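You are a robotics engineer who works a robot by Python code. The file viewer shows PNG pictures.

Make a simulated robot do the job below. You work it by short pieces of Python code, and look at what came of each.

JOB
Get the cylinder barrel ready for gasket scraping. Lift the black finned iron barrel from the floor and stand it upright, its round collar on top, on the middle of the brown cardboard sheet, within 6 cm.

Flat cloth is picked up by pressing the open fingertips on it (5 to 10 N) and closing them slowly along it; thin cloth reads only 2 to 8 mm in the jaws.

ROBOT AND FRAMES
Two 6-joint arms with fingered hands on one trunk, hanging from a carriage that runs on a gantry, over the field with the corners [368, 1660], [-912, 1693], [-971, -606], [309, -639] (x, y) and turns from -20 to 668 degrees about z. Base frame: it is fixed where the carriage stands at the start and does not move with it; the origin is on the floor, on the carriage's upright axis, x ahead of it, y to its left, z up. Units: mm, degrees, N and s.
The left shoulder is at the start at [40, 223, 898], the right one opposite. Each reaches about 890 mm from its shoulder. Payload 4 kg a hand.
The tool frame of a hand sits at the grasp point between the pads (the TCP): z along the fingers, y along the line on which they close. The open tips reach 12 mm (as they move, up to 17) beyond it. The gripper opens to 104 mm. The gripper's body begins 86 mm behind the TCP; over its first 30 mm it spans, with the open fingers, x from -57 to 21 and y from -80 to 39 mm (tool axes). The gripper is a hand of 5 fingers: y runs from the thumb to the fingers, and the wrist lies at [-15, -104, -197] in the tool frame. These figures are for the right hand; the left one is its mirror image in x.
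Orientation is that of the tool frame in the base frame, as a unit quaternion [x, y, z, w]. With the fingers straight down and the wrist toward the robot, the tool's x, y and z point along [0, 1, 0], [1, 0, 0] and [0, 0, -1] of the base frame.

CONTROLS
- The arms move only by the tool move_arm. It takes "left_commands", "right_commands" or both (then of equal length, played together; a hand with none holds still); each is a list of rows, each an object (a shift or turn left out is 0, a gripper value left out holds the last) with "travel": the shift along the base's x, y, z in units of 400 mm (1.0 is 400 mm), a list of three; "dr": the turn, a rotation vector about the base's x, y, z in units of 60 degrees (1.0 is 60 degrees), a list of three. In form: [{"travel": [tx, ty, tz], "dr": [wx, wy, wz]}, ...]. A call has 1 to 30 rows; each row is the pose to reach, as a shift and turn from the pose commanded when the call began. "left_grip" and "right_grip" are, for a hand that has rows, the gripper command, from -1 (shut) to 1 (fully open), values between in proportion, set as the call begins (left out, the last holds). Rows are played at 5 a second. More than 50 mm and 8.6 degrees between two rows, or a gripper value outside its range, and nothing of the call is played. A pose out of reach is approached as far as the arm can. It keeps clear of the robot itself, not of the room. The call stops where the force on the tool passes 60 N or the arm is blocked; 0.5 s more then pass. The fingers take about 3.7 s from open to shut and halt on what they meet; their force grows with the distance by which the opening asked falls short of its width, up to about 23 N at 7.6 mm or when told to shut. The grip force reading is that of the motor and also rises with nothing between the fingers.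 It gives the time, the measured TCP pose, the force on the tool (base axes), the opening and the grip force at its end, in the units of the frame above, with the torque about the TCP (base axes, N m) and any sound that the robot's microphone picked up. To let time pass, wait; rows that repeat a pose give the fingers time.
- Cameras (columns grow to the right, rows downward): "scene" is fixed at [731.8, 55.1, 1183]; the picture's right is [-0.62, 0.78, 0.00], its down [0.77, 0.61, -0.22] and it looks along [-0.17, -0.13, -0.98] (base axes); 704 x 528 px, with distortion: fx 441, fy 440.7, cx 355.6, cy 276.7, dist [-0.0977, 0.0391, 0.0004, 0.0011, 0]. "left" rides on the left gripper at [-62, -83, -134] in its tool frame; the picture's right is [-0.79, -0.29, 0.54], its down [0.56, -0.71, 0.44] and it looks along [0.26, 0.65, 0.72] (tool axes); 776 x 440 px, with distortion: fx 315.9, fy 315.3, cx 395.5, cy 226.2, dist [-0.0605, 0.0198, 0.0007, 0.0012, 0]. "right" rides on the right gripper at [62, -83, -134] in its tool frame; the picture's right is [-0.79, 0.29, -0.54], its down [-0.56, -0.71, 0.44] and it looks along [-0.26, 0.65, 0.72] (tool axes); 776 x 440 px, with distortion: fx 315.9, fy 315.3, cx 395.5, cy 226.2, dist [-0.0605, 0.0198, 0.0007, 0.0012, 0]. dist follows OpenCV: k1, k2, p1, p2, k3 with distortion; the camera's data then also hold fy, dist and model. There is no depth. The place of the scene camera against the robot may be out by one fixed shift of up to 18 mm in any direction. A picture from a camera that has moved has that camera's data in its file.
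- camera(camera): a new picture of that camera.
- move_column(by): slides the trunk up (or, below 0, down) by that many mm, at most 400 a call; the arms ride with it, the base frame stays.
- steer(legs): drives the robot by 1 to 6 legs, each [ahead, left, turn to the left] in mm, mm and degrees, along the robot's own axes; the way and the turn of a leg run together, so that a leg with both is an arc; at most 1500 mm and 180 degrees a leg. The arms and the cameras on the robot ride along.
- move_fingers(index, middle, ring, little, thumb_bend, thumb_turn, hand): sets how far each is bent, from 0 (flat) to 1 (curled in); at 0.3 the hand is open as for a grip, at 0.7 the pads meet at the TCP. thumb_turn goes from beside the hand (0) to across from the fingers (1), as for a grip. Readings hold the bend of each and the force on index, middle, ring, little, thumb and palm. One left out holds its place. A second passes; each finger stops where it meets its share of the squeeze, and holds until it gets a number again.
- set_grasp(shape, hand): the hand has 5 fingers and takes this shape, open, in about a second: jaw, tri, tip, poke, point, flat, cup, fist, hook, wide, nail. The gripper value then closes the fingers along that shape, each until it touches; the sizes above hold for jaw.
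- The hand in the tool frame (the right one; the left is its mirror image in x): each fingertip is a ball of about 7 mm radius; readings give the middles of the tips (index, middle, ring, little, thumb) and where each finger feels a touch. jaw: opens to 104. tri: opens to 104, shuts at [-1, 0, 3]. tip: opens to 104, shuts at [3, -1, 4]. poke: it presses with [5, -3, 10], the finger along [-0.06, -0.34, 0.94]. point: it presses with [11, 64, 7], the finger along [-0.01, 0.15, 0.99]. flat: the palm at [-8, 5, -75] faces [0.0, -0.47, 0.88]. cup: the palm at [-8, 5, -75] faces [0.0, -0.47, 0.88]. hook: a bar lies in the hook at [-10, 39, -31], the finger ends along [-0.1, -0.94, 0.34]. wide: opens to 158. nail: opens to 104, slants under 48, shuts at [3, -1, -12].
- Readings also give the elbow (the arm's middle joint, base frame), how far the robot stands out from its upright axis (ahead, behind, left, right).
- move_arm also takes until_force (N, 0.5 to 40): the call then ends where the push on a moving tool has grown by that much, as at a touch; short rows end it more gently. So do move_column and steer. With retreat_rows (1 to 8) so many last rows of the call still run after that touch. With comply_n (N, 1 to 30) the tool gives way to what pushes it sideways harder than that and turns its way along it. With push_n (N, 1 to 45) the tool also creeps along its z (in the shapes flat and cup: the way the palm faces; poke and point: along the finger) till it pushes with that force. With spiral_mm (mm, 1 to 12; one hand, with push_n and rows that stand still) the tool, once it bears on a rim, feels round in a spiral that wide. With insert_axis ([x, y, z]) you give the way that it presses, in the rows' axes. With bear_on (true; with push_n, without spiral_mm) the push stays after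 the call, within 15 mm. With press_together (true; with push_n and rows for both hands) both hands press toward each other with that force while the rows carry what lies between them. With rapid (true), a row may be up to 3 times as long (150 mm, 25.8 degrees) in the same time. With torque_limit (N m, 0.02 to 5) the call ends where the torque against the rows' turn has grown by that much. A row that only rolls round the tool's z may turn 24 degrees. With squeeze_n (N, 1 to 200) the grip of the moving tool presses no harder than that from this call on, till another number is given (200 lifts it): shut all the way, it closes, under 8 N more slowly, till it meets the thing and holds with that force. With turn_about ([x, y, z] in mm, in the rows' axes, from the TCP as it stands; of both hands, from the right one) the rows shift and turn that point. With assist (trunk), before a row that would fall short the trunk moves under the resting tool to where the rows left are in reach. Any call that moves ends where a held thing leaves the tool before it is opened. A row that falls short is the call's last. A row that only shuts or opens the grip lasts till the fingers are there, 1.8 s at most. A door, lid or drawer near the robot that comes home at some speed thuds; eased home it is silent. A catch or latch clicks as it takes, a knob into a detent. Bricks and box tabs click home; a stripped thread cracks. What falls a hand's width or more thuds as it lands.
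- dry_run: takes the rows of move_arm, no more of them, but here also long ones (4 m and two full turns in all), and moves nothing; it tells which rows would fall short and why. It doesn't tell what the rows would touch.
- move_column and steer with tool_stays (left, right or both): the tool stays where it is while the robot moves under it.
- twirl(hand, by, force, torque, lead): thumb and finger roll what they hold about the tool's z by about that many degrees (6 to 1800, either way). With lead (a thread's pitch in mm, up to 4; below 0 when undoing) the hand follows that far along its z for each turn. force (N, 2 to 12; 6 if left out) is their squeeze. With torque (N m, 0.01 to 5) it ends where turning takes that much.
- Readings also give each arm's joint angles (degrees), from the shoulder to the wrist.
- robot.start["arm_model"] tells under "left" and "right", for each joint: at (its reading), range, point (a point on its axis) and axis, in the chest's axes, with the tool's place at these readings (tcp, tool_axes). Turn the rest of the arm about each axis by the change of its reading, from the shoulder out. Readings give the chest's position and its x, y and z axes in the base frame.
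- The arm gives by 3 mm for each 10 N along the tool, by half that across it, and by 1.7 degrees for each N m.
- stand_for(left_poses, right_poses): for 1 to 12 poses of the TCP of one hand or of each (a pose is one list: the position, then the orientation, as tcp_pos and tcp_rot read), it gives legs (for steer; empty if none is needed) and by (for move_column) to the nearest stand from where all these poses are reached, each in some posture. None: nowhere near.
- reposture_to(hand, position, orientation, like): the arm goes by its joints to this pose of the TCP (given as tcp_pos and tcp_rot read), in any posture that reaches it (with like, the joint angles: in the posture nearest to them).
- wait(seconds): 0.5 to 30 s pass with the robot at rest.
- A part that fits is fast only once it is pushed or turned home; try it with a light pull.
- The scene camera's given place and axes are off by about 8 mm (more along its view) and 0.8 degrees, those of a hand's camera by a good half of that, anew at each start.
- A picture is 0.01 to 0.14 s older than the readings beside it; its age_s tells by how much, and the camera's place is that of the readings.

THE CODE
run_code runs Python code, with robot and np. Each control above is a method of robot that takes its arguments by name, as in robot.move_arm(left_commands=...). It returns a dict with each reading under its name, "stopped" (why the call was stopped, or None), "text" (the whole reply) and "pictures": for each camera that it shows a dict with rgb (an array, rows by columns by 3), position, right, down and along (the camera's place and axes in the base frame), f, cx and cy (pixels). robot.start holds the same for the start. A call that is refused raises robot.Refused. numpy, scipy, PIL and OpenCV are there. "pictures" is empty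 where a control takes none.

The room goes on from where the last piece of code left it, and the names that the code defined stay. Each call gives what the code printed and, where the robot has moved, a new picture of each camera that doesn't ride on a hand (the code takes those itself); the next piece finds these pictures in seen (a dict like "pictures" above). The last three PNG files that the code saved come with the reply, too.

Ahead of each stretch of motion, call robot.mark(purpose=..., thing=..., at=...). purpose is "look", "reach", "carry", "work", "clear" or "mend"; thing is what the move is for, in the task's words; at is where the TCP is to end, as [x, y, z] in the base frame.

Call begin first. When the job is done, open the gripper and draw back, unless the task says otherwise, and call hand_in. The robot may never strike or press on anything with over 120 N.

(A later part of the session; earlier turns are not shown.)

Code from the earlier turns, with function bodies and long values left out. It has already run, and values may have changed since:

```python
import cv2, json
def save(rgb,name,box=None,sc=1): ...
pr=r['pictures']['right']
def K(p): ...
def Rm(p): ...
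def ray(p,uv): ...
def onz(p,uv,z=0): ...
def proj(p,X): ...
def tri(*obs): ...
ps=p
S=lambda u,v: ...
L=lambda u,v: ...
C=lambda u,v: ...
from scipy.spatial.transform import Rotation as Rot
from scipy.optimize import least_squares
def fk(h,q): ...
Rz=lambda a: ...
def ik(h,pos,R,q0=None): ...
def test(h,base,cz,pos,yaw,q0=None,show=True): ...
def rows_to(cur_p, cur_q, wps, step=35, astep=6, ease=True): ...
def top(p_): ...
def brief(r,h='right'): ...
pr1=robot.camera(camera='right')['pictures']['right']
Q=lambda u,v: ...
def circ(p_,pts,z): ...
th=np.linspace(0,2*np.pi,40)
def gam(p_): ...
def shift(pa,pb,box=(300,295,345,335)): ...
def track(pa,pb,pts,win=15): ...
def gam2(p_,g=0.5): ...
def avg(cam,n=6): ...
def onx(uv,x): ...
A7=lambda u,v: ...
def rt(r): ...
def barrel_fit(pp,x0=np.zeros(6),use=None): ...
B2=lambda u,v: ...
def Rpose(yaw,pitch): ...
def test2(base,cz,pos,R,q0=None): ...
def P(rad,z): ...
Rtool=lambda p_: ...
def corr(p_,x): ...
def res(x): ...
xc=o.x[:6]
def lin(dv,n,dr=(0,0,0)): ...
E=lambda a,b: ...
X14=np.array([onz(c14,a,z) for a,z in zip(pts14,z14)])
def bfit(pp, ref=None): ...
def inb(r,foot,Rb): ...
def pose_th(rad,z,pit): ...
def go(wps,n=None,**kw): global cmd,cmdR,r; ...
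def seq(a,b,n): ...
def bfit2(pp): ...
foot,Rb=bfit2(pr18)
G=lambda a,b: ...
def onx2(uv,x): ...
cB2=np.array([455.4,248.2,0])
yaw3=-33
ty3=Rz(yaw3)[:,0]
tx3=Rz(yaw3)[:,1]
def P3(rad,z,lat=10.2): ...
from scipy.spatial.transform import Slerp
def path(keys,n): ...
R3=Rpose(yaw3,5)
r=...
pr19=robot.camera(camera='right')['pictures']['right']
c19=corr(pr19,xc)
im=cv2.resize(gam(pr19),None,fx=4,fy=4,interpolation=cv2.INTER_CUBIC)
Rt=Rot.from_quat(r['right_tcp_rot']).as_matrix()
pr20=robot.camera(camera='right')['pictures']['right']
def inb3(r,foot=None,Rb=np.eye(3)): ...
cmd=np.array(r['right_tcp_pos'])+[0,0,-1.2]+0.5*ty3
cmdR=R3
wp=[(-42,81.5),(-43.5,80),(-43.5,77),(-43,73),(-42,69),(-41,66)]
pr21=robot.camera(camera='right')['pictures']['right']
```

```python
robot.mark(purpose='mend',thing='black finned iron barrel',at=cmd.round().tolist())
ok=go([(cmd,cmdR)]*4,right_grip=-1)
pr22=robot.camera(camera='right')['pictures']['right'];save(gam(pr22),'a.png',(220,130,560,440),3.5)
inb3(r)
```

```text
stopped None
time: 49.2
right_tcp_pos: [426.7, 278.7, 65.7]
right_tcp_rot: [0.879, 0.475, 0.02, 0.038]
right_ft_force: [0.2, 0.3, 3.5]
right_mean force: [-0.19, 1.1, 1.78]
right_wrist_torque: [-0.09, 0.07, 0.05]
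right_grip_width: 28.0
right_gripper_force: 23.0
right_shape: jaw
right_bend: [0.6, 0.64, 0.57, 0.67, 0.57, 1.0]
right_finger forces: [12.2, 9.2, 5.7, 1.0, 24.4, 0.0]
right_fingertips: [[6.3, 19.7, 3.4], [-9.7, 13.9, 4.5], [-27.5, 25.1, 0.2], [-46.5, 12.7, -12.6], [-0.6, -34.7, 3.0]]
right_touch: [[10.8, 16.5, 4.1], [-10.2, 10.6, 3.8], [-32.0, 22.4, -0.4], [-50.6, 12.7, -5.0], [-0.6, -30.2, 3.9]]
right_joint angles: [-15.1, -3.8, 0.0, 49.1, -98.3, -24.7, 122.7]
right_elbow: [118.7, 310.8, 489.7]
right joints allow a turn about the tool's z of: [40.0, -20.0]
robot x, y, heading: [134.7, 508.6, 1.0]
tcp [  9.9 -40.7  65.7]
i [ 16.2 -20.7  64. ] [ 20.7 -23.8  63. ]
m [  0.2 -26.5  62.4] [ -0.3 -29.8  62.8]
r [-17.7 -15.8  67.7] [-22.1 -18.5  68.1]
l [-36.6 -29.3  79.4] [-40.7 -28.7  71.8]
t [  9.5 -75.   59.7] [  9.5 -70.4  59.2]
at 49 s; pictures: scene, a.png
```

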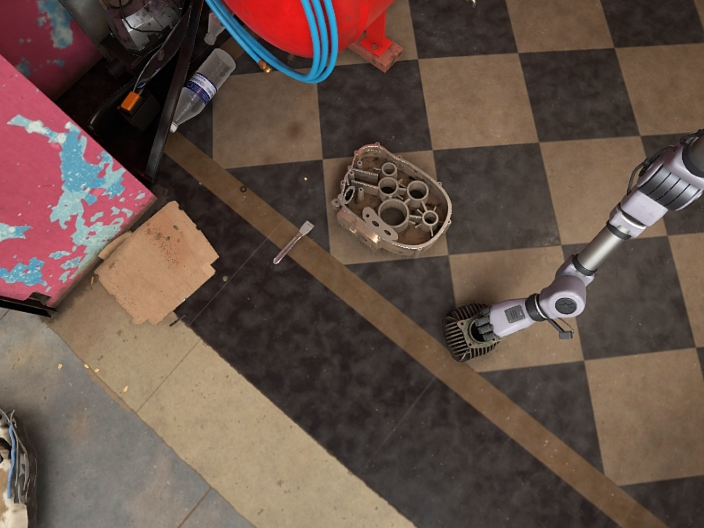

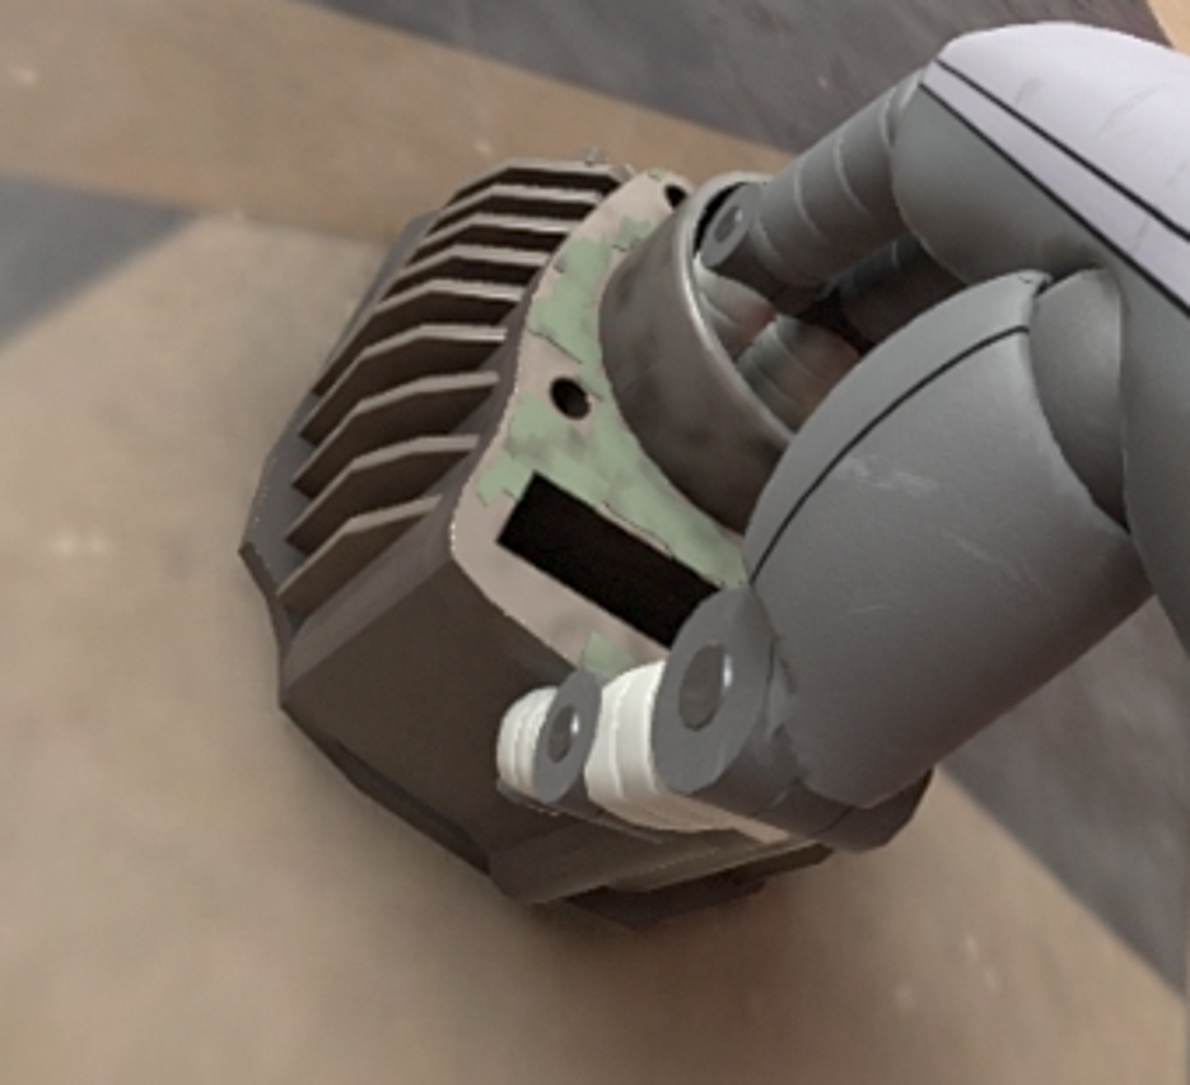

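```python
G0p=cmd.copy();G0R=cmdR.copy();piv=cB2+74*ty3
def tilt_pose(th_,up=0,fw=0,piv_=None,dyaw=0):
    D=Rot.from_rotvec(tx3*th_,degrees=True).as_matrix();Z=Rz(dyaw);pv=piv if piv_ is None else piv_
    return pv+Z@(D@(G0p-piv)+fw*ty3)+[0,0,up],Z@D@G0R
def sweep(base,poses,q=None):
    q=r['right_joint angles'] if q is None else q;B=np.array([base[0],base[1],829]);Rb=Rz(base[2])
    for lab,(pos,R) in poses:
        q,e=ik('right',Rb.T@(pos-B),Rb.T@R,q);pts=fk('right',q)[2]@Rb.T+B
        print(lab,pos.round(),'err',round(e,1),'q',q.round(),'el',pts[3].round(),'wr',pts[5].round())
    return q
q=sweep((135,509,1),[(t,tilt_pose(t)) for t in (0,10,20,30,45,55)]+[('up',tilt_pose(48,130))])
for base,dy in (((312,-290,30),15),((312,-340,35),15),((312,-340,35),25),((312,-380,45),25)):
    print(base,dy);pv=np.array([845,-571,3.])+Rz(dy)@(74*ty3)
    sweep(base,[('up',tilt_pose(48,130,0,pv,dy))]+[(t,tilt_pose(t,0,0,pv,dy)) for t in (55,45,30,20,10,0)]+[('out',tilt_pose(0,80,0,pv,dy))],q)
print(robot.dry_run(right_commands=[{'travel':((p_-cmd)/400).tolist(),'dr':(Rot.from_matrix(R_@cmdR.T).as_rotvec(degrees=True)/60).tolist()} for p_,R_ in [tilt_pose(t,5) for t in range(0,56,5)]+[tilt_pose(55,70),tilt_pose(55,130)]])['text'])
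```

```text
0 [427. 280.  66.] err 0.0 q [-15.  -4.   0.  50. -98. -25. 122.] el [117. 309. 490.] wr [317. 334. 253.]
10 [438. 273.  85.] err 0.0 q [-15.  -7.   0.  62. -53. -28.  75.] el [119. 326. 491.] wr [357. 308. 291.]
20 [452. 264. 101.] err 0.0 q [-11.  -6.   0.  70. -26. -42.  49.] el [140. 320. 487.] wr [402. 279. 319.]
30 [468. 254. 115.] err 0.0 q [ -6.  -2.   0.  71. -11. -56.  39.] el [175. 300. 484.] wr [450. 247. 338.]
45 [495. 236. 128.] err 0.0 q [  7.   4.   0.  61.   5. -70.  32.] el [252. 267. 492.] wr [526. 198. 346.]
55 [514. 224. 132.] err 0.0 q [ 21.   6.   0.  40.  13. -73.  26.] el [329. 251. 520.] wr [576. 166. 339.]
up [500. 232. 260.] err 0.0 q [  3.   7.   0.  90.  10. -99.  34.] el [229. 249. 489.] wr [541. 188. 475.]
(312, -290, 30) 15
up [ 892. -575.  263.] err 0.0 q [ 12.  37.   0.  62.  40. -84.  31.] el [ 635. -598.  564.] wr [ 943. -607.  478.]
55 [ 908. -580.  135.] err 62.1 q [ 31.  28.   0.  17.  32. -64.  13.] el [ 697. -513.  585.] wr [ 929. -605.  384.]
45 [ 886. -573.  131.] err 19.3 q [ 29.  26.   0.  16.  30. -54.  15.] el [ 687. -508.  574.] wr [ 909. -597.  363.]
30 [ 856. -563.  118.] err 0.0 q [  5.  24.   0.  50.  20. -48.  35.] el [ 576. -554.  517.] wr [ 840. -573.  341.]
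20 [ 838. -557.  104.] err 0.0 q [ -3.  20.   0.  56.   4. -38.  49.] el [ 526. -559.  504.] wr [ 785. -556.  322.]
10 [ 822. -552.   88.] err 0.0 q [ -7.  16.   0.  51. -22. -25.  71.] el [ 495. -550.  497.] wr [ 735. -539.  294.]
0 [ 809. -548.   69.] err 0.0 q [ -7.  16.   0.  37. -81. -17. 130.] el [ 495. -552.  497.] wr [ 689. -524.  256.]
out [ 809. -548.  149.] err 0.0 q [-19.  16.   0.  71. -39. -31.  87.] el [ 435. -587.  507.] wr [ 689. -524.  336.]
(312, -340, 35) 15
up [ 892. -575.  263.] err 0.0 q [  4.  39.   0.  71.  43. -84.  40.] el [ 637. -648.  563.] wr [ 943. -607.  478.]
55 [ 908. -580.  135.] err 46.4 q [ 29.  29.   0.  17.  35. -64.  17.] el [ 709. -535.  580.] wr [ 943. -611.  374.]
45 [ 886. -573.  131.] err 4.3 q [ 27.  26.   0.  17.  32. -53.  19.] el [ 698. -529.  569.] wr [ 922. -600.  352.]
30 [ 856. -563.  118.] err 0.0 q [ -0.  23.   0.  57.  17. -50.  44.] el [ 573. -594.  512.] wr [ 840. -573.  341.]
20 [ 838. -557.  104.] err 0.0 q [ -7.  18.   0.  60.  -0. -41.  57.] el [ 528. -594.  501.] wr [ 785. -556.  322.]
10 [ 822. -552.   88.] err 0.0 q [-10.  14.   0.  55. -27. -29.  79.] el [ 498. -585.  495.] wr [ 735. -539.  294.]
0 [ 809. -548.   69.] err 0.0 q [-10.  13.   0.  42. -72. -23. 124.] el [ 496. -578.  493.] wr [ 689. -524.  256.]
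out [ 809. -548.  149.] err 0.0 q [-21.  13.   0.  73. -42. -36.  91.] el [ 444. -618.  506.] wr [ 689. -524.  336.]
(312, -340, 35) 25
up [ 892. -566.  263.] err 0.0 q [  6.  36.   0.  70.  40. -85.  31.] el [ 640. -632.  558.] wr [ 948. -589.  478.]
55 [ 908. -569.  135.] err 47.6 q [ 31.  27.   0.  17.  31. -64.  10.] el [ 711. -522.  580.] wr [ 947. -588.  375.]
45 [ 886. -565.  131.] err 5.2 q [ 28.  25.   0.  16.  30. -53.  11.] el [ 699. -521.  569.] wr [ 925. -586.  353.]
30 [ 854. -561.  118.] err 0.0 q [ -0.  23.   0.  57.  19. -49.  33.] el [ 573. -594.  512.] wr [ 841. -574.  341.]
20 [ 835. -558.  104.] err 0.0 q [ -8.  19.   0.  61.   5. -38.  45.] el [ 526. -602.  503.] wr [ 784. -566.  322.]
10 [ 819. -556.   88.] err 0.0 q [-12.  16.   0.  56. -21. -24.  67.] el [ 495. -597.  498.] wr [ 731. -559.  294.]
0 [ 806. -554.   69.] err 0.0 q [-12.  17.   0.  41. -89. -15. 136.] el [ 499. -604.  501.] wr [ 684. -552.  256.]
out [ 806. -554.  149.] err 0.0 q [-24.  16.   0.  73. -41. -28.  87.] el [ 442. -639.  514.] wr [ 684. -552.  336.]
(312, -380, 45) 25
up [ 892. -566.  263.] err 0.0 q [-10.  47.   0.  80.  53. -77.  44.] el [ 667. -696.  593.] wr [ 948. -589.  478.]
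55 [ 908. -569.  135.] err 29.3 q [ 24.  32.   0.  18.  40. -63.  12.] el [ 729. -534.  574.] wr [ 964. -591.  363.]
45 [ 886. -565.  131.] err 0.0 q [  8.  31.   0.  41.  39. -59.  25.] el [ 673. -583.  540.] wr [ 930. -587.  349.]
30 [ 854. -561.  118.] err 0.0 q [-11.  27.   0.  65.  22. -48.  46.] el [ 587. -640.  522.] wr [ 841. -574.  341.]
20 [ 835. -558.  104.] err 0.0 q [-17.  22.   0.  66.   2. -38.  60.] el [ 544. -643.  514.] wr [ 784. -566.  322.]
10 [ 819. -556.   88.] err 0.0 q [-19.  17.   0.  59. -27. -26.  84.] el [ 514. -635.  507.] wr [ 731. -559.  294.]
0 [ 806. -554.   69.] err 0.0 q [-18.  16.   0.  46. -78. -21. 134.] el [ 514. -628.  505.] wr [ 684. -552.  256.]
out [ 806. -554.  149.] err 0.0 q [-30.  17.   0.  76. -45. -33. 100.] el [ 472. -678.  528.] wr [ 684. -552.  336.]
every row is in reach
right fingertips at the last pose, as now bent (base frame): [[526.0, 223.0, 242.0], [513.0, 211.0, 247.0], [512.0, 190.0, 241.0], [504.0, 174.0, 258.0], [493.0, 236.0, 285.0]]
at 49 s; pictures: scene
```

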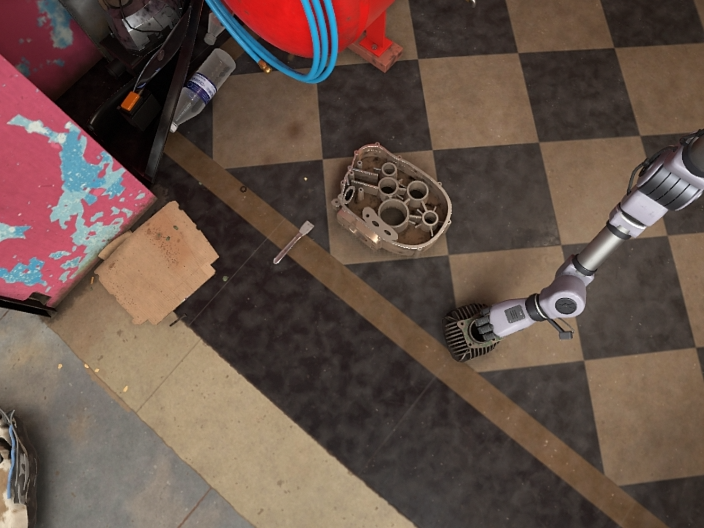

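```python
H=lambda a,b:(220+a/3.5-.5,130+b/3.5-.5)
ptsR=[H(570,398),H(497,542),H(533,471),H(238,550),H(281,708),H(280,595),H(287,541),H(298,487),H(512,163),H(440,497),H(478,437),H(455,548)]
zR=[71.5,71.5,71.5,2,1,6,6,6,45,60,60,71.5]
c22=corr(pr22,xc);XR=np.array([onz(c22,a,z) for a,z in zip(ptsR,zR)])
print('h3 now',XR[0],'ref',X14[0],XR[1],X14[1])
cB3=cB2+np.array([1.0*tx3[0]-2.5*ty3[0],1.0*tx3[1]-2.5*ty3[1],0])
st={'x':np.zeros(6)}
def bfit3(pp):
    T=lambda x:proj(c22,Rot.from_rotvec(x[3:],degrees=True).apply(XR-cB3)+cB3+x[:3])
    def pre(p_):
        g=cv2.cvtColor(gam(p_),cv2.COLOR_RGB2GRAY).astype(np.float32);g=np.log(g+10);g=g-cv2.GaussianBlur(g,(0,0),6);return np.clip(128+g*220,0,255).astype(np.uint8)
    n,_,_=cv2.calcOpticalFlowPyrLK(pre(pr22),pre(pp),np.array(ptsR,np.float32).reshape(-1,1,2),T(st['x']).astype(np.float32).reshape(-1,1,2).copy(),winSize=(25,25),maxLevel=2,flags=cv2.OPTFLOW_USE_INITIAL_FLOW)
    n=n[:,0];c=corr(pp,xc)
    o=least_squares(lambda x:(T(x)-n).ravel(),st['x'],loss='soft_l1',f_scale=.5);st['x']=o.x
    D=Rm(c)@np.linalg.inv(Rm(c22));Rb=D@Rot.from_rotvec(o.x[3:],degrees=True).as_matrix();foot=c['position']+D@(cB3+o.x[:3]-c22['position'])
    ax=Rb[:,2];print('in-hand',o.x.round(1),'res',np.abs(o.fun).reshape(-1,2).max(1).round(1),'\nfoot',foot.round(1),'axis',ax.round(3),'tilt',np.degrees(np.arccos(min(1,ax[2]/np.linalg.norm(ax)))).round(1),'far edge',(foot+Rb@(75.5*ty3)).round(1))
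    return foot,Rb
def look(ref=pr22):
    global pN,foot,Rb
    pN=robot.camera(camera='right')['pictures']['right']
    save(np.hstack([gam(a)[130:440,210:520] for a in (ref,pN)]),'a.png',None,2.5)
    foot,Rb=bfit3(pN);inb3(r,foot,Rb)
robot.mark(purpose='carry',thing='black finned iron barrel',at=tilt_pose(12)[0].round().tolist())
go([tilt_pose(*v) for v in [(0,3,.5),(.5,5.5,1.5),(1.7,6.5,2),(3.5,6.5,2),(5.5,6.5,2),(7.5,6.5,2),(9.2,6.5,2),(10,6.5,2)]])
look()
```

```text
h3 now [448.00110721 288.8119248   71.5       ] ref [447.80552411 290.84743085  71.5       ] [424.36409349 307.07873931  71.5       ] [494.78313328 253.09487843  71.5       ]
stopped None
time: 51.3
right_tcp_pos: [438.0, 269.4, 88.9]
right_tcp_rot: [0.877, 0.477, -0.021, -0.043]
right_ft_force: [-1.0, 1.2, -17.0]
right_wrist_torque: [0.09, 0.0, 0.02]
right_grip_width: 25.8
right_gripper_force: 22.8
right_shape: jaw
right_bend: [0.59, 0.63, 0.56, 0.67, 0.57, 1.0]
right_finger forces: [14.8, 8.1, 7.8, 0.0, 22.4, 0.1]
right_fingertips: [[7.6, 20.9, 3.5], [-9.1, 15.3, 4.9], [-27.9, 25.4, 1.0], [-46.5, 12.7, -12.6], [-0.2, -34.1, 3.4]]
right_touch: [[9.4, 18.0, 4.1], [-9.9, 11.0, 5.8], [-30.7, 23.2, 0.5], -, [-0.1, -28.8, 4.2]]
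right_joint angles: [-15.4, -6.5, 0.0, 63.5, -49.9, -28.8, 71.4]
right_elbow: [120.1, 325.8, 494.5]
right joints allow a turn about the tool's z of: [50.0, -20.0]
robot x, y, heading: [134.7, 508.6, 1.0]
in-hand [ 0.6  1.1 -2.5  1.2  0.4  0.3] res [0.1 0.1 0.1 0.1 0.1 0.2 0.  0.2 0.1 0.2 0.2 0. ] 
foot [453.2 252.1  15.7] axis [ 0.155 -0.123  0.98 ] tilt 11.4 far edge [515.6 212.3   0.9]
tcp [  7.9 -36.1  67.2]
i [ 15.3 -14.9  65.8] [ 17.1 -17.7  64.9]
m [ -1.4 -20.5  64.1] [ -2.2 -24.6  62.7]
r [-20.2 -10.9  69.2] [-23.  -13.2  69.6]
l [-38.5 -25.1  81.7] None
t [  7.8 -69.7  60.4] [  7.8 -64.3  60.1]
at 51 s; pictures: scene, a.png
```

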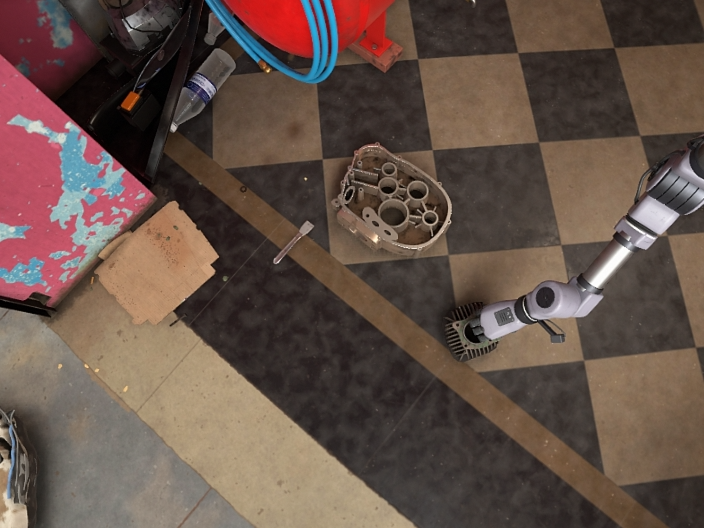

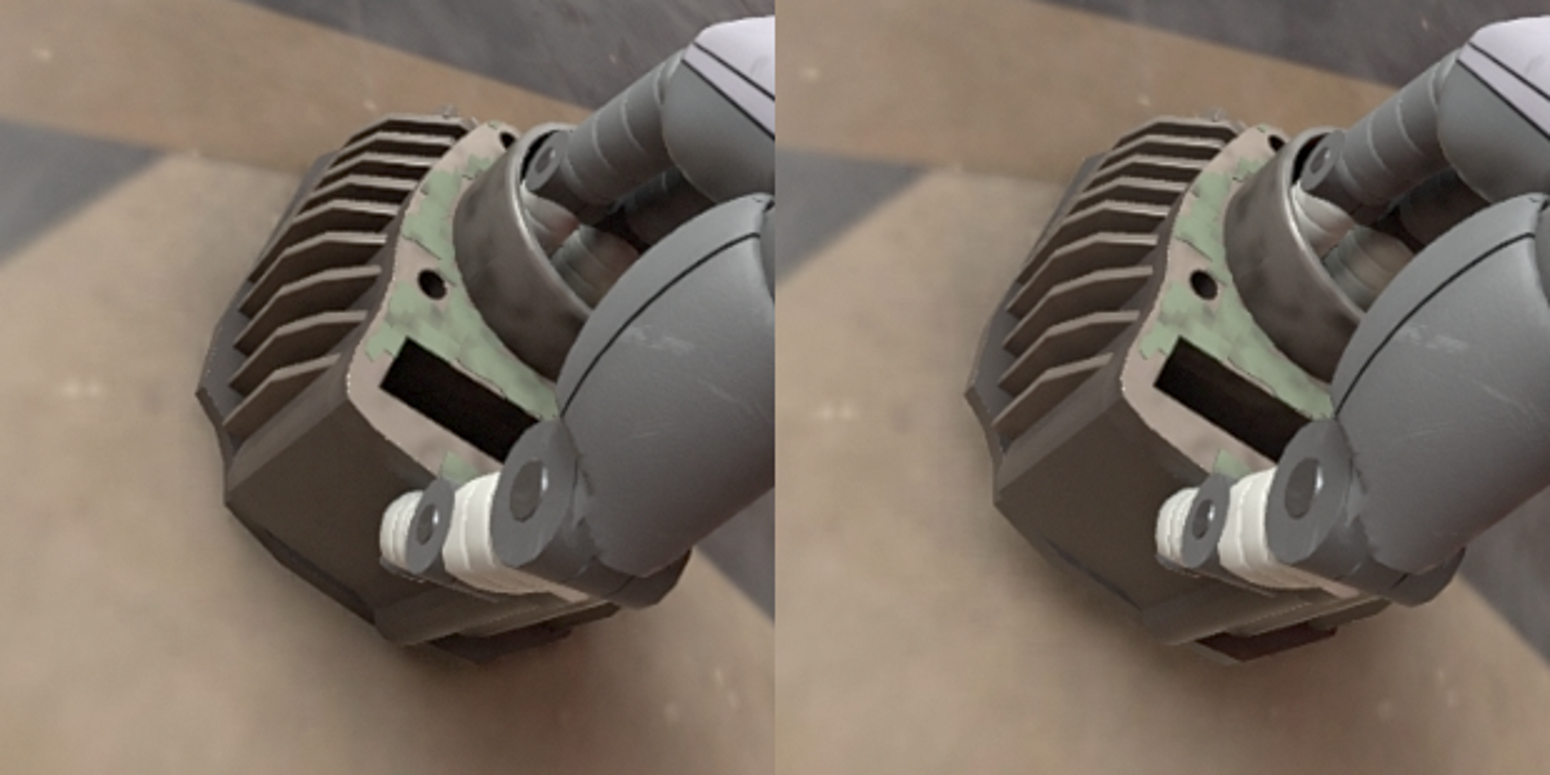

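```python
robot.mark(purpose='carry',thing='black finned iron barrel',at=tilt_pose(45)[0].round().tolist())
go([tilt_pose(*v) for v in seq((10,6.5,2),(45,6,1),14)])
look()
```

```text
stopped None
time: 55.3
right_tcp_pos: [498.8, 234.3, 131.4]
right_tcp_rot: [0.824, 0.45, -0.163, -0.304]
right_ft_force: [0.4, 0.1, -23.1]
right_wrist_torque: [0.29, -0.12, -0.01]
right_grip_width: 24.9
right_gripper_force: 22.8
right_shape: jaw
right_bend: [0.56, 0.58, 0.51, 0.67, 0.57, 1.0]
right_finger forces: [22.0, 11.9, 14.0, 0.1, 18.2, 0.1]
right_fingertips: [[7.8, 24.5, 5.9], [-10.8, 20.1, 7.0], [-29.3, 30.5, 1.1], [-46.5, 12.7, -12.6], [0.3, -28.9, 2.7]]
right_touch: [[10.0, 22.5, 3.8], [-10.5, 15.7, 7.1], [-32.2, 28.6, 0.3], -, [-1.4, -25.4, 4.6]]
right_joint angles: [7.6, 4.2, 0.0, 60.9, 6.6, -71.2, 31.0]
right_elbow: [255.2, 262.0, 491.2]
right joints allow a turn about the tool's z of: [50.0, -60.0]
robot x, y, heading: [134.8, 508.6, 1.0]
in-hand [ 8.6 -1.6 -3.1  1.  -2.8  1.7] res [0.2 0.4 0.2 0.8 0.9 0.4 0.6 2.9 0.2 1.  1.1 0.6] 
foot [480.5 238.5  52.7] axis [ 0.55  -0.413  0.726] tilt 43.4 far edge [528.1 211.    1. ]
tcp [ 11.3 -40.8  68.9]
i [ 18.1 -15.8  64. ] [ 20.4 -17.8  65.9]
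m [ -0.4 -20.7  63.5] [ -0.  -25.1  63.1]
r [-18.9 -11.3  70.8] [-21.7 -13.3  71.6]
l [-34.9 -30.3  84.3] None
t [ 12.3 -69.5  64.7] [ 10.4 -66.   63.1]
at 55 s; pictures: scene, a.png
```

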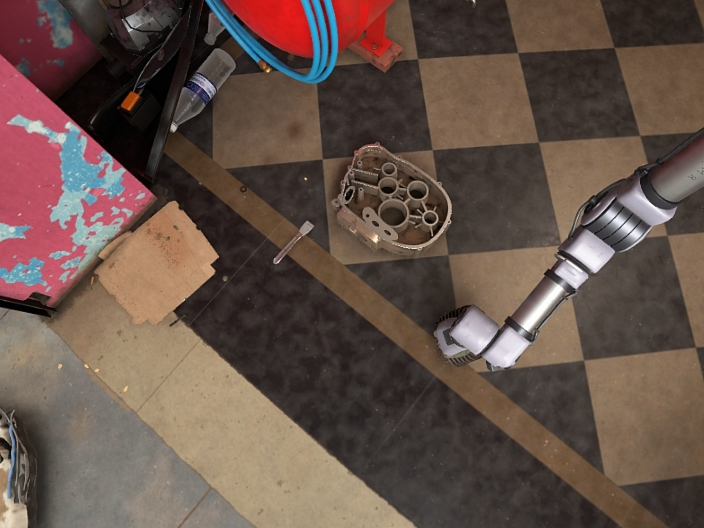

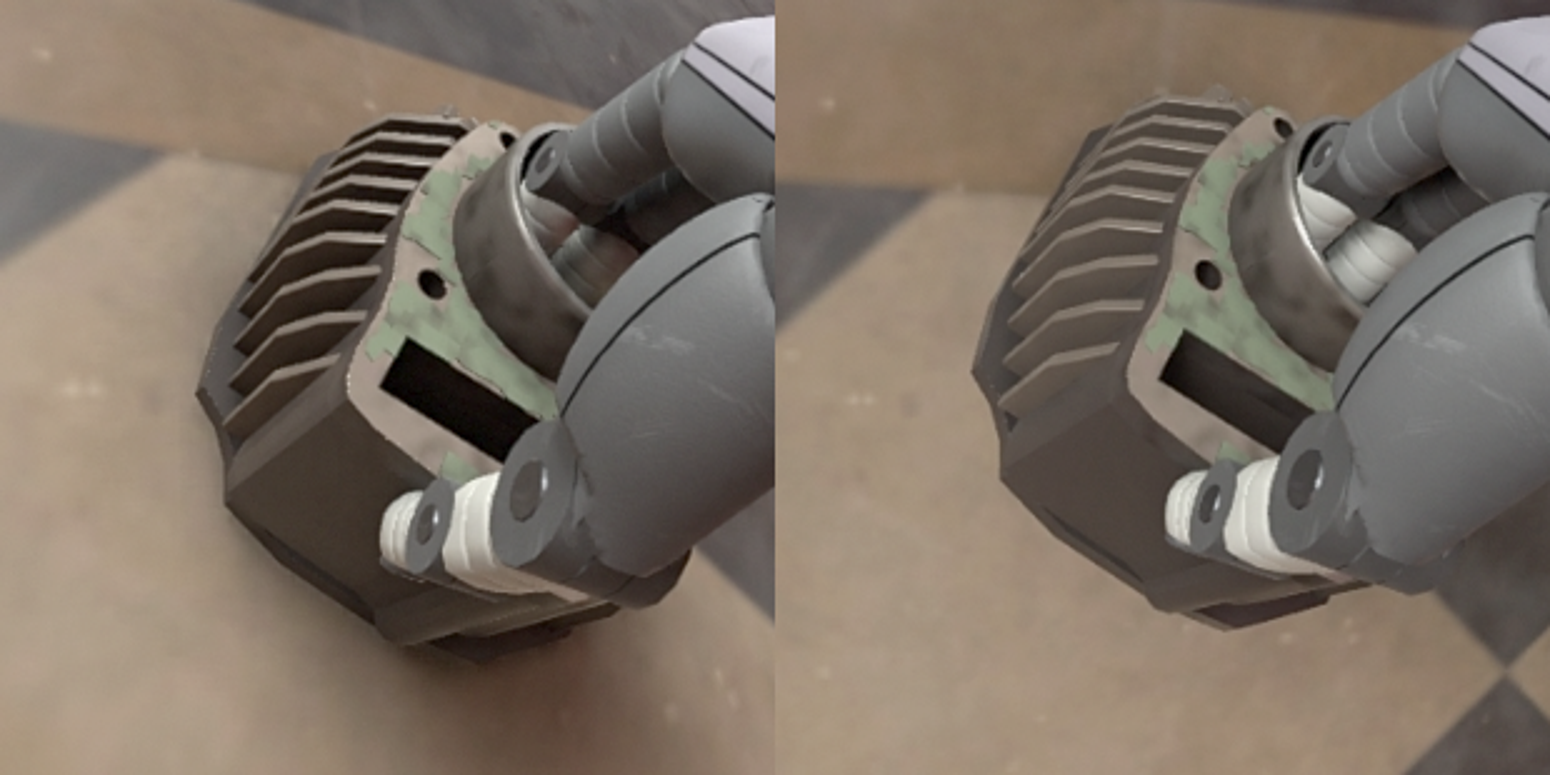

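```python
Rn=Rot.from_rotvec(-4*tx3,degrees=True).as_matrix()@cmdR
tgt=cmd+[0,0,20]
robot.mark(purpose='carry',thing='black finned iron barrel',at=tgt.round().tolist())
go(path([(tgt,Rn)],8)+[(tgt,Rn)])
pPrev=pN;look(pPrev)
```

```text
stopped None
time: 57.2
right_tcp_pos: [494.6, 235.4, 152.2]
right_tcp_rot: [0.835, 0.452, -0.15, -0.276]
right_ft_force: [0.0, 0.2, -23.4]
right_wrist_torque: [0.29, -0.02, 0.02]
right_grip_width: 25.2
right_gripper_force: 22.8
right_shape: jaw
right_bend: [0.56, 0.58, 0.51, 0.67, 0.57, 1.0]
right_finger forces: [22.4, 11.6, 14.2, 0.1, 19.0, 0.1]
right_fingertips: [[7.8, 24.5, 5.9], [-10.8, 20.1, 7.0], [-29.3, 30.5, 1.1], [-46.5, 12.7, -12.6], [0.3, -28.9, 2.7]]
right_touch: [[10.5, 22.0, 3.6], [-10.2, 16.0, 7.1], [-32.1, 28.7, -0.2], -, [0.0, -24.7, 5.0]]
right_joint angles: [3.2, 3.3, 0.0, 70.7, 3.1, -73.6, 33.0]
right_elbow: [229.3, 266.1, 489.6]
right joints allow a turn about the tool's z of: [70.0, -80.0]
robot x, y, heading: [134.7, 508.6, 1.0]
in-hand [ 9.6 -1.2 -3.5  1.5 -3.3  2. ] res [0.1 0.6 0.4 1.1 1.  0.4 0.6 2.7 0.3 1.3 1.3 0.7] 
foot [483.9 237.2  71.2] axis [ 0.505 -0.392  0.769] tilt 39.7 far edge [534.2 207.7  23.2]
tcp [  9.5 -43.7  68.4]
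i [ 16.1 -18.6  63.4] [ 19.1 -21.1  65.4]
m [ -2.3 -23.6  63.1] [ -1.6 -27.7  62.7]
r [-20.8 -14.2  70.5] [-23.5 -16.2  71.8]
l [-36.6 -33.3  84.1] None
t [ 10.6 -72.4  64.2] [ 10.1 -68.1  62.1]
at 57 s; pictures: scene, a.png
```

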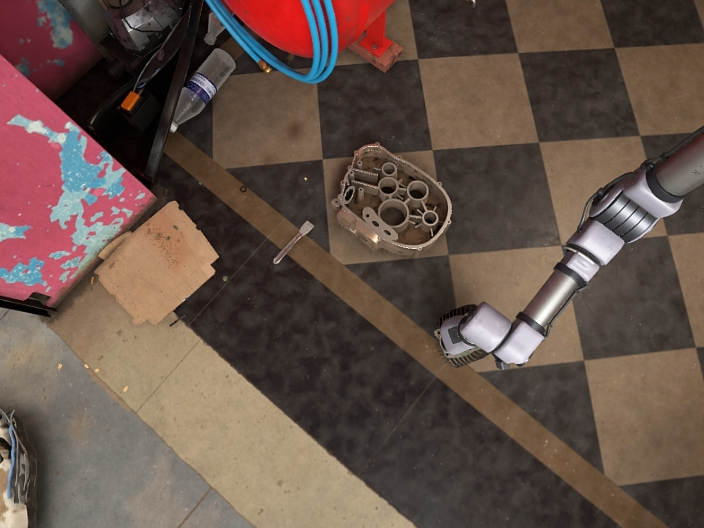

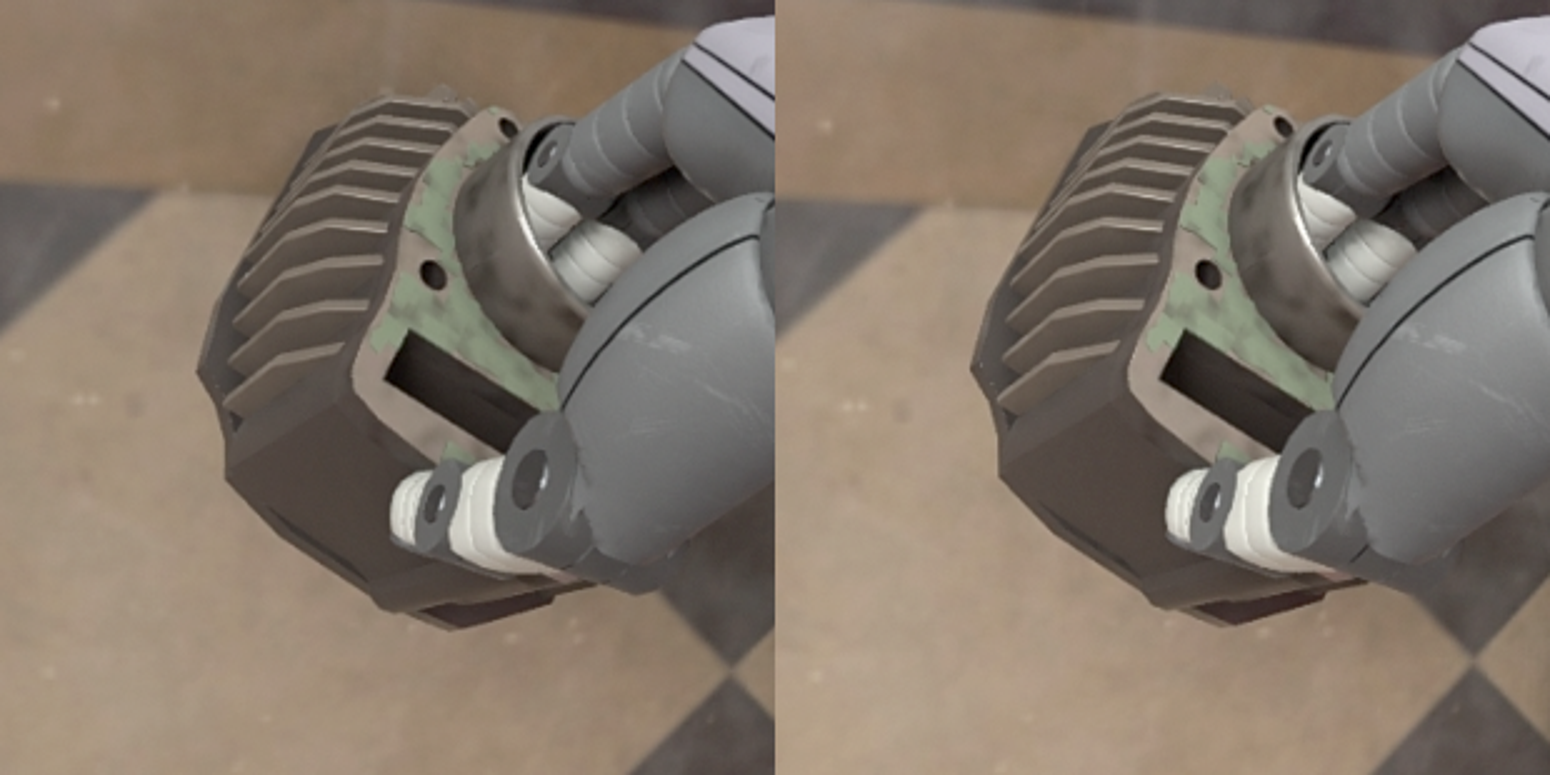

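```python
c0_=corr(pr,xc);c1_=corr(pr1,xc)
for nm,a,b_ in (('scraper',(550/2-.5,527/2-.5),(415,372)),('c1',C(778,562),(555,347)),('c2',C(796,485),(558,381)),('key',C(550,830),(598,251))):
    print(nm,onz(ps,a).round(1),onz(c0_,(b_[0]/1.5-.5,b_[1]/1.5-.5)).round(1))
print('pr1',onz(c1_,(564,341)).round(),onz(ps,C(480,825)).round(),onz(c1_,(556,343)).round())
print('tank',onz(ps,(300,0),500).round(),onz(ps,(325,0),500).round(),onz(ps,(310,82),250).round())
Rt=Rot.from_quat(r['right_tcp_rot']).as_matrix();tp=np.array(r['right_tcp_pos'])
U,_,Vt=np.linalg.svd(Rb);Rbn=U@Vt
hp=Rbn.T@(tp-foot);hR=Rbn.T@Rt   # tool in the barrel's (original world-aligned) frame
def place_pose(T,dyaw,th_,up=0):
    Z=Rz(dyaw);D=Rot.from_rotvec(tx3*th_,degrees=True).as_matrix();pv=75.5*ty3
    return np.array(T)+Z@(pv+D@(hp-pv))+[0,0,up],Z@D@hR
q0=np.array(r['right_joint angles'])
for base in ((314,-290,40),(314,-290,48),(313,-330,40),(313,-330,48),(312,-360,42)):
  for dy in (15,30):
    B=np.array([base[0],base[1],829]);Rb_=Rz(base[2]);out=[];q=q0
    for t,up_ in ((40,50),(40,0),(20,0),(8,0),(0,0),(0,70)):
        pos,R=place_pose((832,-555,3),dy,t,up_);q,e=ik('right',Rb_.T@(pos-B),Rb_.T@R,q);el=fk('right',q)[2][3]@Rb_.T+B
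        out.append(f"{t}/{up_}: e{e:.0f} q4 {q[3]:.0f} q6 {q[5]:.0f} q7 {q[6]:.0f} el {el[0]:.0f},{el[1]:.0f}")
    print(base,dy,' | '.join(out[i] for i in (0,1,4,5)))
```

```text
scraper [ 636.5 -307.9    0. ] [ 634.7 -295.6    0. ]
c1 [ 759.3 -422.2    0. ] [ 756.7 -410.4    0. ]
c2 [ 720.2 -444.2    0. ] [ 718.1 -430.7    0. ]
key [ 950.  -420.9    0. ] [ 947.4 -406.4   -0. ]
pr1 [ 961. -435.    0.] [ 973. -454.    0.] [ 941. -405.    0.]
tank [ 253. -462.  500.] [ 224. -423.  500.] [ 256. -465.  250.]
(314, -290, 40) 15 40/50: e0 q4 67 q6 -67 q7 43 el 616,-603 | 40/0: e0 q4 48 q6 -59 q7 34 el 635,-550 | 0/0: e0 q4 48 q6 -27 q7 118 el 493,-550 | 0/70: e0 q4 74 q6 -39 q7 98 el 457,-596
(314, -290, 40) 30 40/50: e0 q4 68 q6 -67 q7 30 el 615,-594 | 40/0: e0 q4 49 q6 -59 q7 21 el 633,-543 | 0/0: e0 q4 45 q6 -15 q7 137 el 502,-584 | 0/70: e0 q4 72 q6 -25 q7 97 el 458,-625
(314, -290, 48) 15 40/50: e0 q4 71 q6 -58 q7 51 el 643,-622 | 40/0: e0 q4 54 q6 -54 q7 40 el 647,-568 | 0/0: e0 q4 49 q6 -28 q7 127 el 512,-557 | 0/70: e0 q4 75 q6 -40 q7 110 el 487,-610
(314, -290, 48) 30 40/50: e0 q4 72 q6 -59 q7 38 el 641,-615 | 40/0: e0 q4 55 q6 -55 q7 28 el 645,-562 | 0/0: e0 q4 45 q6 -17 q7 149 el 526,-585 | 0/70: e0 q4 72 q6 -26 q7 115 el 493,-635
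(313, -330, 40) 15 40/50: e0 q4 69 q6 -70 q7 46 el 613,-621 | 40/0: e0 q4 51 q6 -61 q7 38 el 629,-573 | 0/0: e0 q4 49 q6 -30 q7 114 el 489,-567 | 0/70: e0 q4 75 q6 -42 q7 94 el 453,-608
(313, -330, 40) 30 40/50: e0 q4 69 q6 -70 q7 32 el 612,-610 | 40/0: e0 q4 51 q6 -61 q7 25 el 629,-564 | 0/0: e0 q4 48 q6 -18 q7 122 el 491,-600 | 0/70: e0 q4 74 q6 -29 q7 90 el 451,-639
(313, -330, 48) 15 40/50: e0 q4 74 q6 -62 q7 54 el 638,-645 | 40/0: e0 q4 57 q6 -57 q7 45 el 641,-594 | 0/0: e0 q4 51 q6 -32 q7 121 el 507,-576 | 0/70: e0 q4 76 q6 -44 q7 105 el 480,-626
(313, -330, 48) 30 40/50: e0 q4 74 q6 -63 q7 41 el 637,-636 | 40/0: e0 q4 58 q6 -58 q7 32 el 640,-586 | 0/0: e0 q4 49 q6 -20 q7 134 el 514,-605 | 0/70: e0 q4 75 q6 -30 q7 105 el 483,-654
(312, -360, 42) 15 40/50: e0 q4 71 q6 -71 q7 49 el 616,-640 | 40/0: e0 q4 53 q6 -62 q7 42 el 629,-594 | 0/0: e0 q4 50 q6 -33 q7 113 el 492,-581 | 0/70: e0 q4 75 q6 -45 q7 95 el 456,-622
(312, -360, 42) 30 40/50: e0 q4 71 q6 -71 q7 35 el 615,-628 | 40/0: e0 q4 53 q6 -62 q7 29 el 628,-584 | 0/0: e0 q4 49 q6 -21 q7 118 el 491,-614 | 0/70: e0 q4 75 q6 -32 q7 89 el 453,-653
at 57 s; pictures: none, as the robot has not moved
```

```python
TG=np.array([842,-558,3.]);DY=17
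robot.mark(purpose='carry',thing='black finned iron barrel',at=place_pose(TG,DY,39.7)[0].round().tolist())
ok=go(path([(cmd+[12,-8,48],cmdR)],8))
if ok and r['right_ft_force'][2]<-20 and r['right_finger forces'][4]>12:
    bx,by,bh=r['robot x, y, heading'];dth=42-bh;a_=np.radians(dth/2)
    v=Rz(-bh-dth/2)@np.array([313-bx,-275-by,0])*a_/np.sin(a_);print(v)
    off=cmd-np.array(r['right_tcp_pos']);print('cmd-meas',off)
    r=robot.steer(legs=[[float(v[0]),float(v[1]),float(dth)]]);rt(r);print(r['left_tcp_pos'])
pPrev=pN;look(pPrev)
save(gam(pN),'b.png',None,1.5)
```

```text
stopped None
time: 59.1
right_tcp_pos: [508.8, 225.4, 200.1]
right_tcp_rot: [0.834, 0.454, -0.149, -0.275]
right_ft_force: [0.1, 0.0, -22.2]
right_wrist_torque: [0.29, -0.01, 0.0]
right_grip_width: 25.2
right_gripper_force: 23.0
right_shape: jaw
right_bend: [0.56, 0.58, 0.51, 0.67, 0.57, 1.0]
right_finger forces: [22.3, 11.5, 14.2, 0.1, 18.8, 0.0]
right_fingertips: [[7.8, 24.5, 5.9], [-10.8, 20.1, 7.0], [-29.3, 30.5, 1.1], [-46.5, 12.7, -12.6], [0.3, -28.9, 2.7]]
right_touch: [[10.0, 22.3, 4.1], [-9.6, 16.4, 7.6], [-32.5, 29.5, 0.2], -, [-0.2, -23.4, 4.7]]
right_joint angles: [2.7, 4.9, 0.0, 80.3, 4.6, -82.7, 33.3]
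right_elbow: [225.0, 259.5, 487.9]
right joints allow a turn about the tool's z of: [80.0, -90.0]
robot x, y, heading: [134.7, 508.6, 1.0]
[-123.92406954 -811.62870962    0.        ]
cmd-meas [-1.45820285  2.21596253  1.88632739]
stopped None
time: 64.1
right_tcp_pos: [779.8, -246.1, 199.0]
right_tcp_rot: [0.618, 0.721, -0.239, -0.2]
right_ft_force: [-0.5, -0.3, -22.4]
right_wrist_torque: [0.26, 0.18, 0.03]
right_grip_width: 24.7
right_gripper_force: 23.1
right_shape: jaw
right_bend: [0.56, 0.58, 0.51, 0.67, 0.57, 1.0]
right_finger forces: [22.2, 11.0, 13.3, 0.0, 18.7, 0.0]
right_fingertips: [[7.8, 24.5, 5.9], [-10.8, 20.1, 7.0], [-29.6, 31.7, 0.7], [-46.5, 12.7, -12.6], [0.3, -28.9, 2.7]]
right_touch: [[10.9, 22.4, 4.0], [-9.8, 15.1, 7.1], [-31.9, 28.6, 0.7], -, [-0.3, -24.7, 3.5]]
right_joint angles: [2.6, 4.6, 0.0, 80.3, 3.9, -82.4, 33.4]
right_elbow: [549.1, -409.6, 490.1]
robot x, y, heading: [315.0, -285.6, 42.7]
cut short: leg 1
[306.3, 278.1, 122.4]
in-hand [ 5.2  2.7  0.9  1.9 -2.   1.6] res [ 0.5  0.2  0.8  2.4 15.4  1.5  0.5  0.6  0.2  2.3  1.9  0.7] 
foot [ 767.6 -252.4  124.9] axis [0.648 0.058 0.759] tilt 40.6 far edge [ 824.  -241.6   75.9]
tcp [  8.1 -38.1  64.6]
i [ 14.9 -13.   60.1] [ 18.2 -15.1  61.7]
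m [ -3.6 -17.9  59.6] [ -2.4 -22.8  59.1]
r [-22.3  -7.3  67.6] [-24.5 -10.5  67.5]
l [-38.  -27.7  80.3] None
t [  9.  -66.7  59.7] [  8.3 -62.5  59.3]
at 64 s; pictures: scene, a.png, b.png
```

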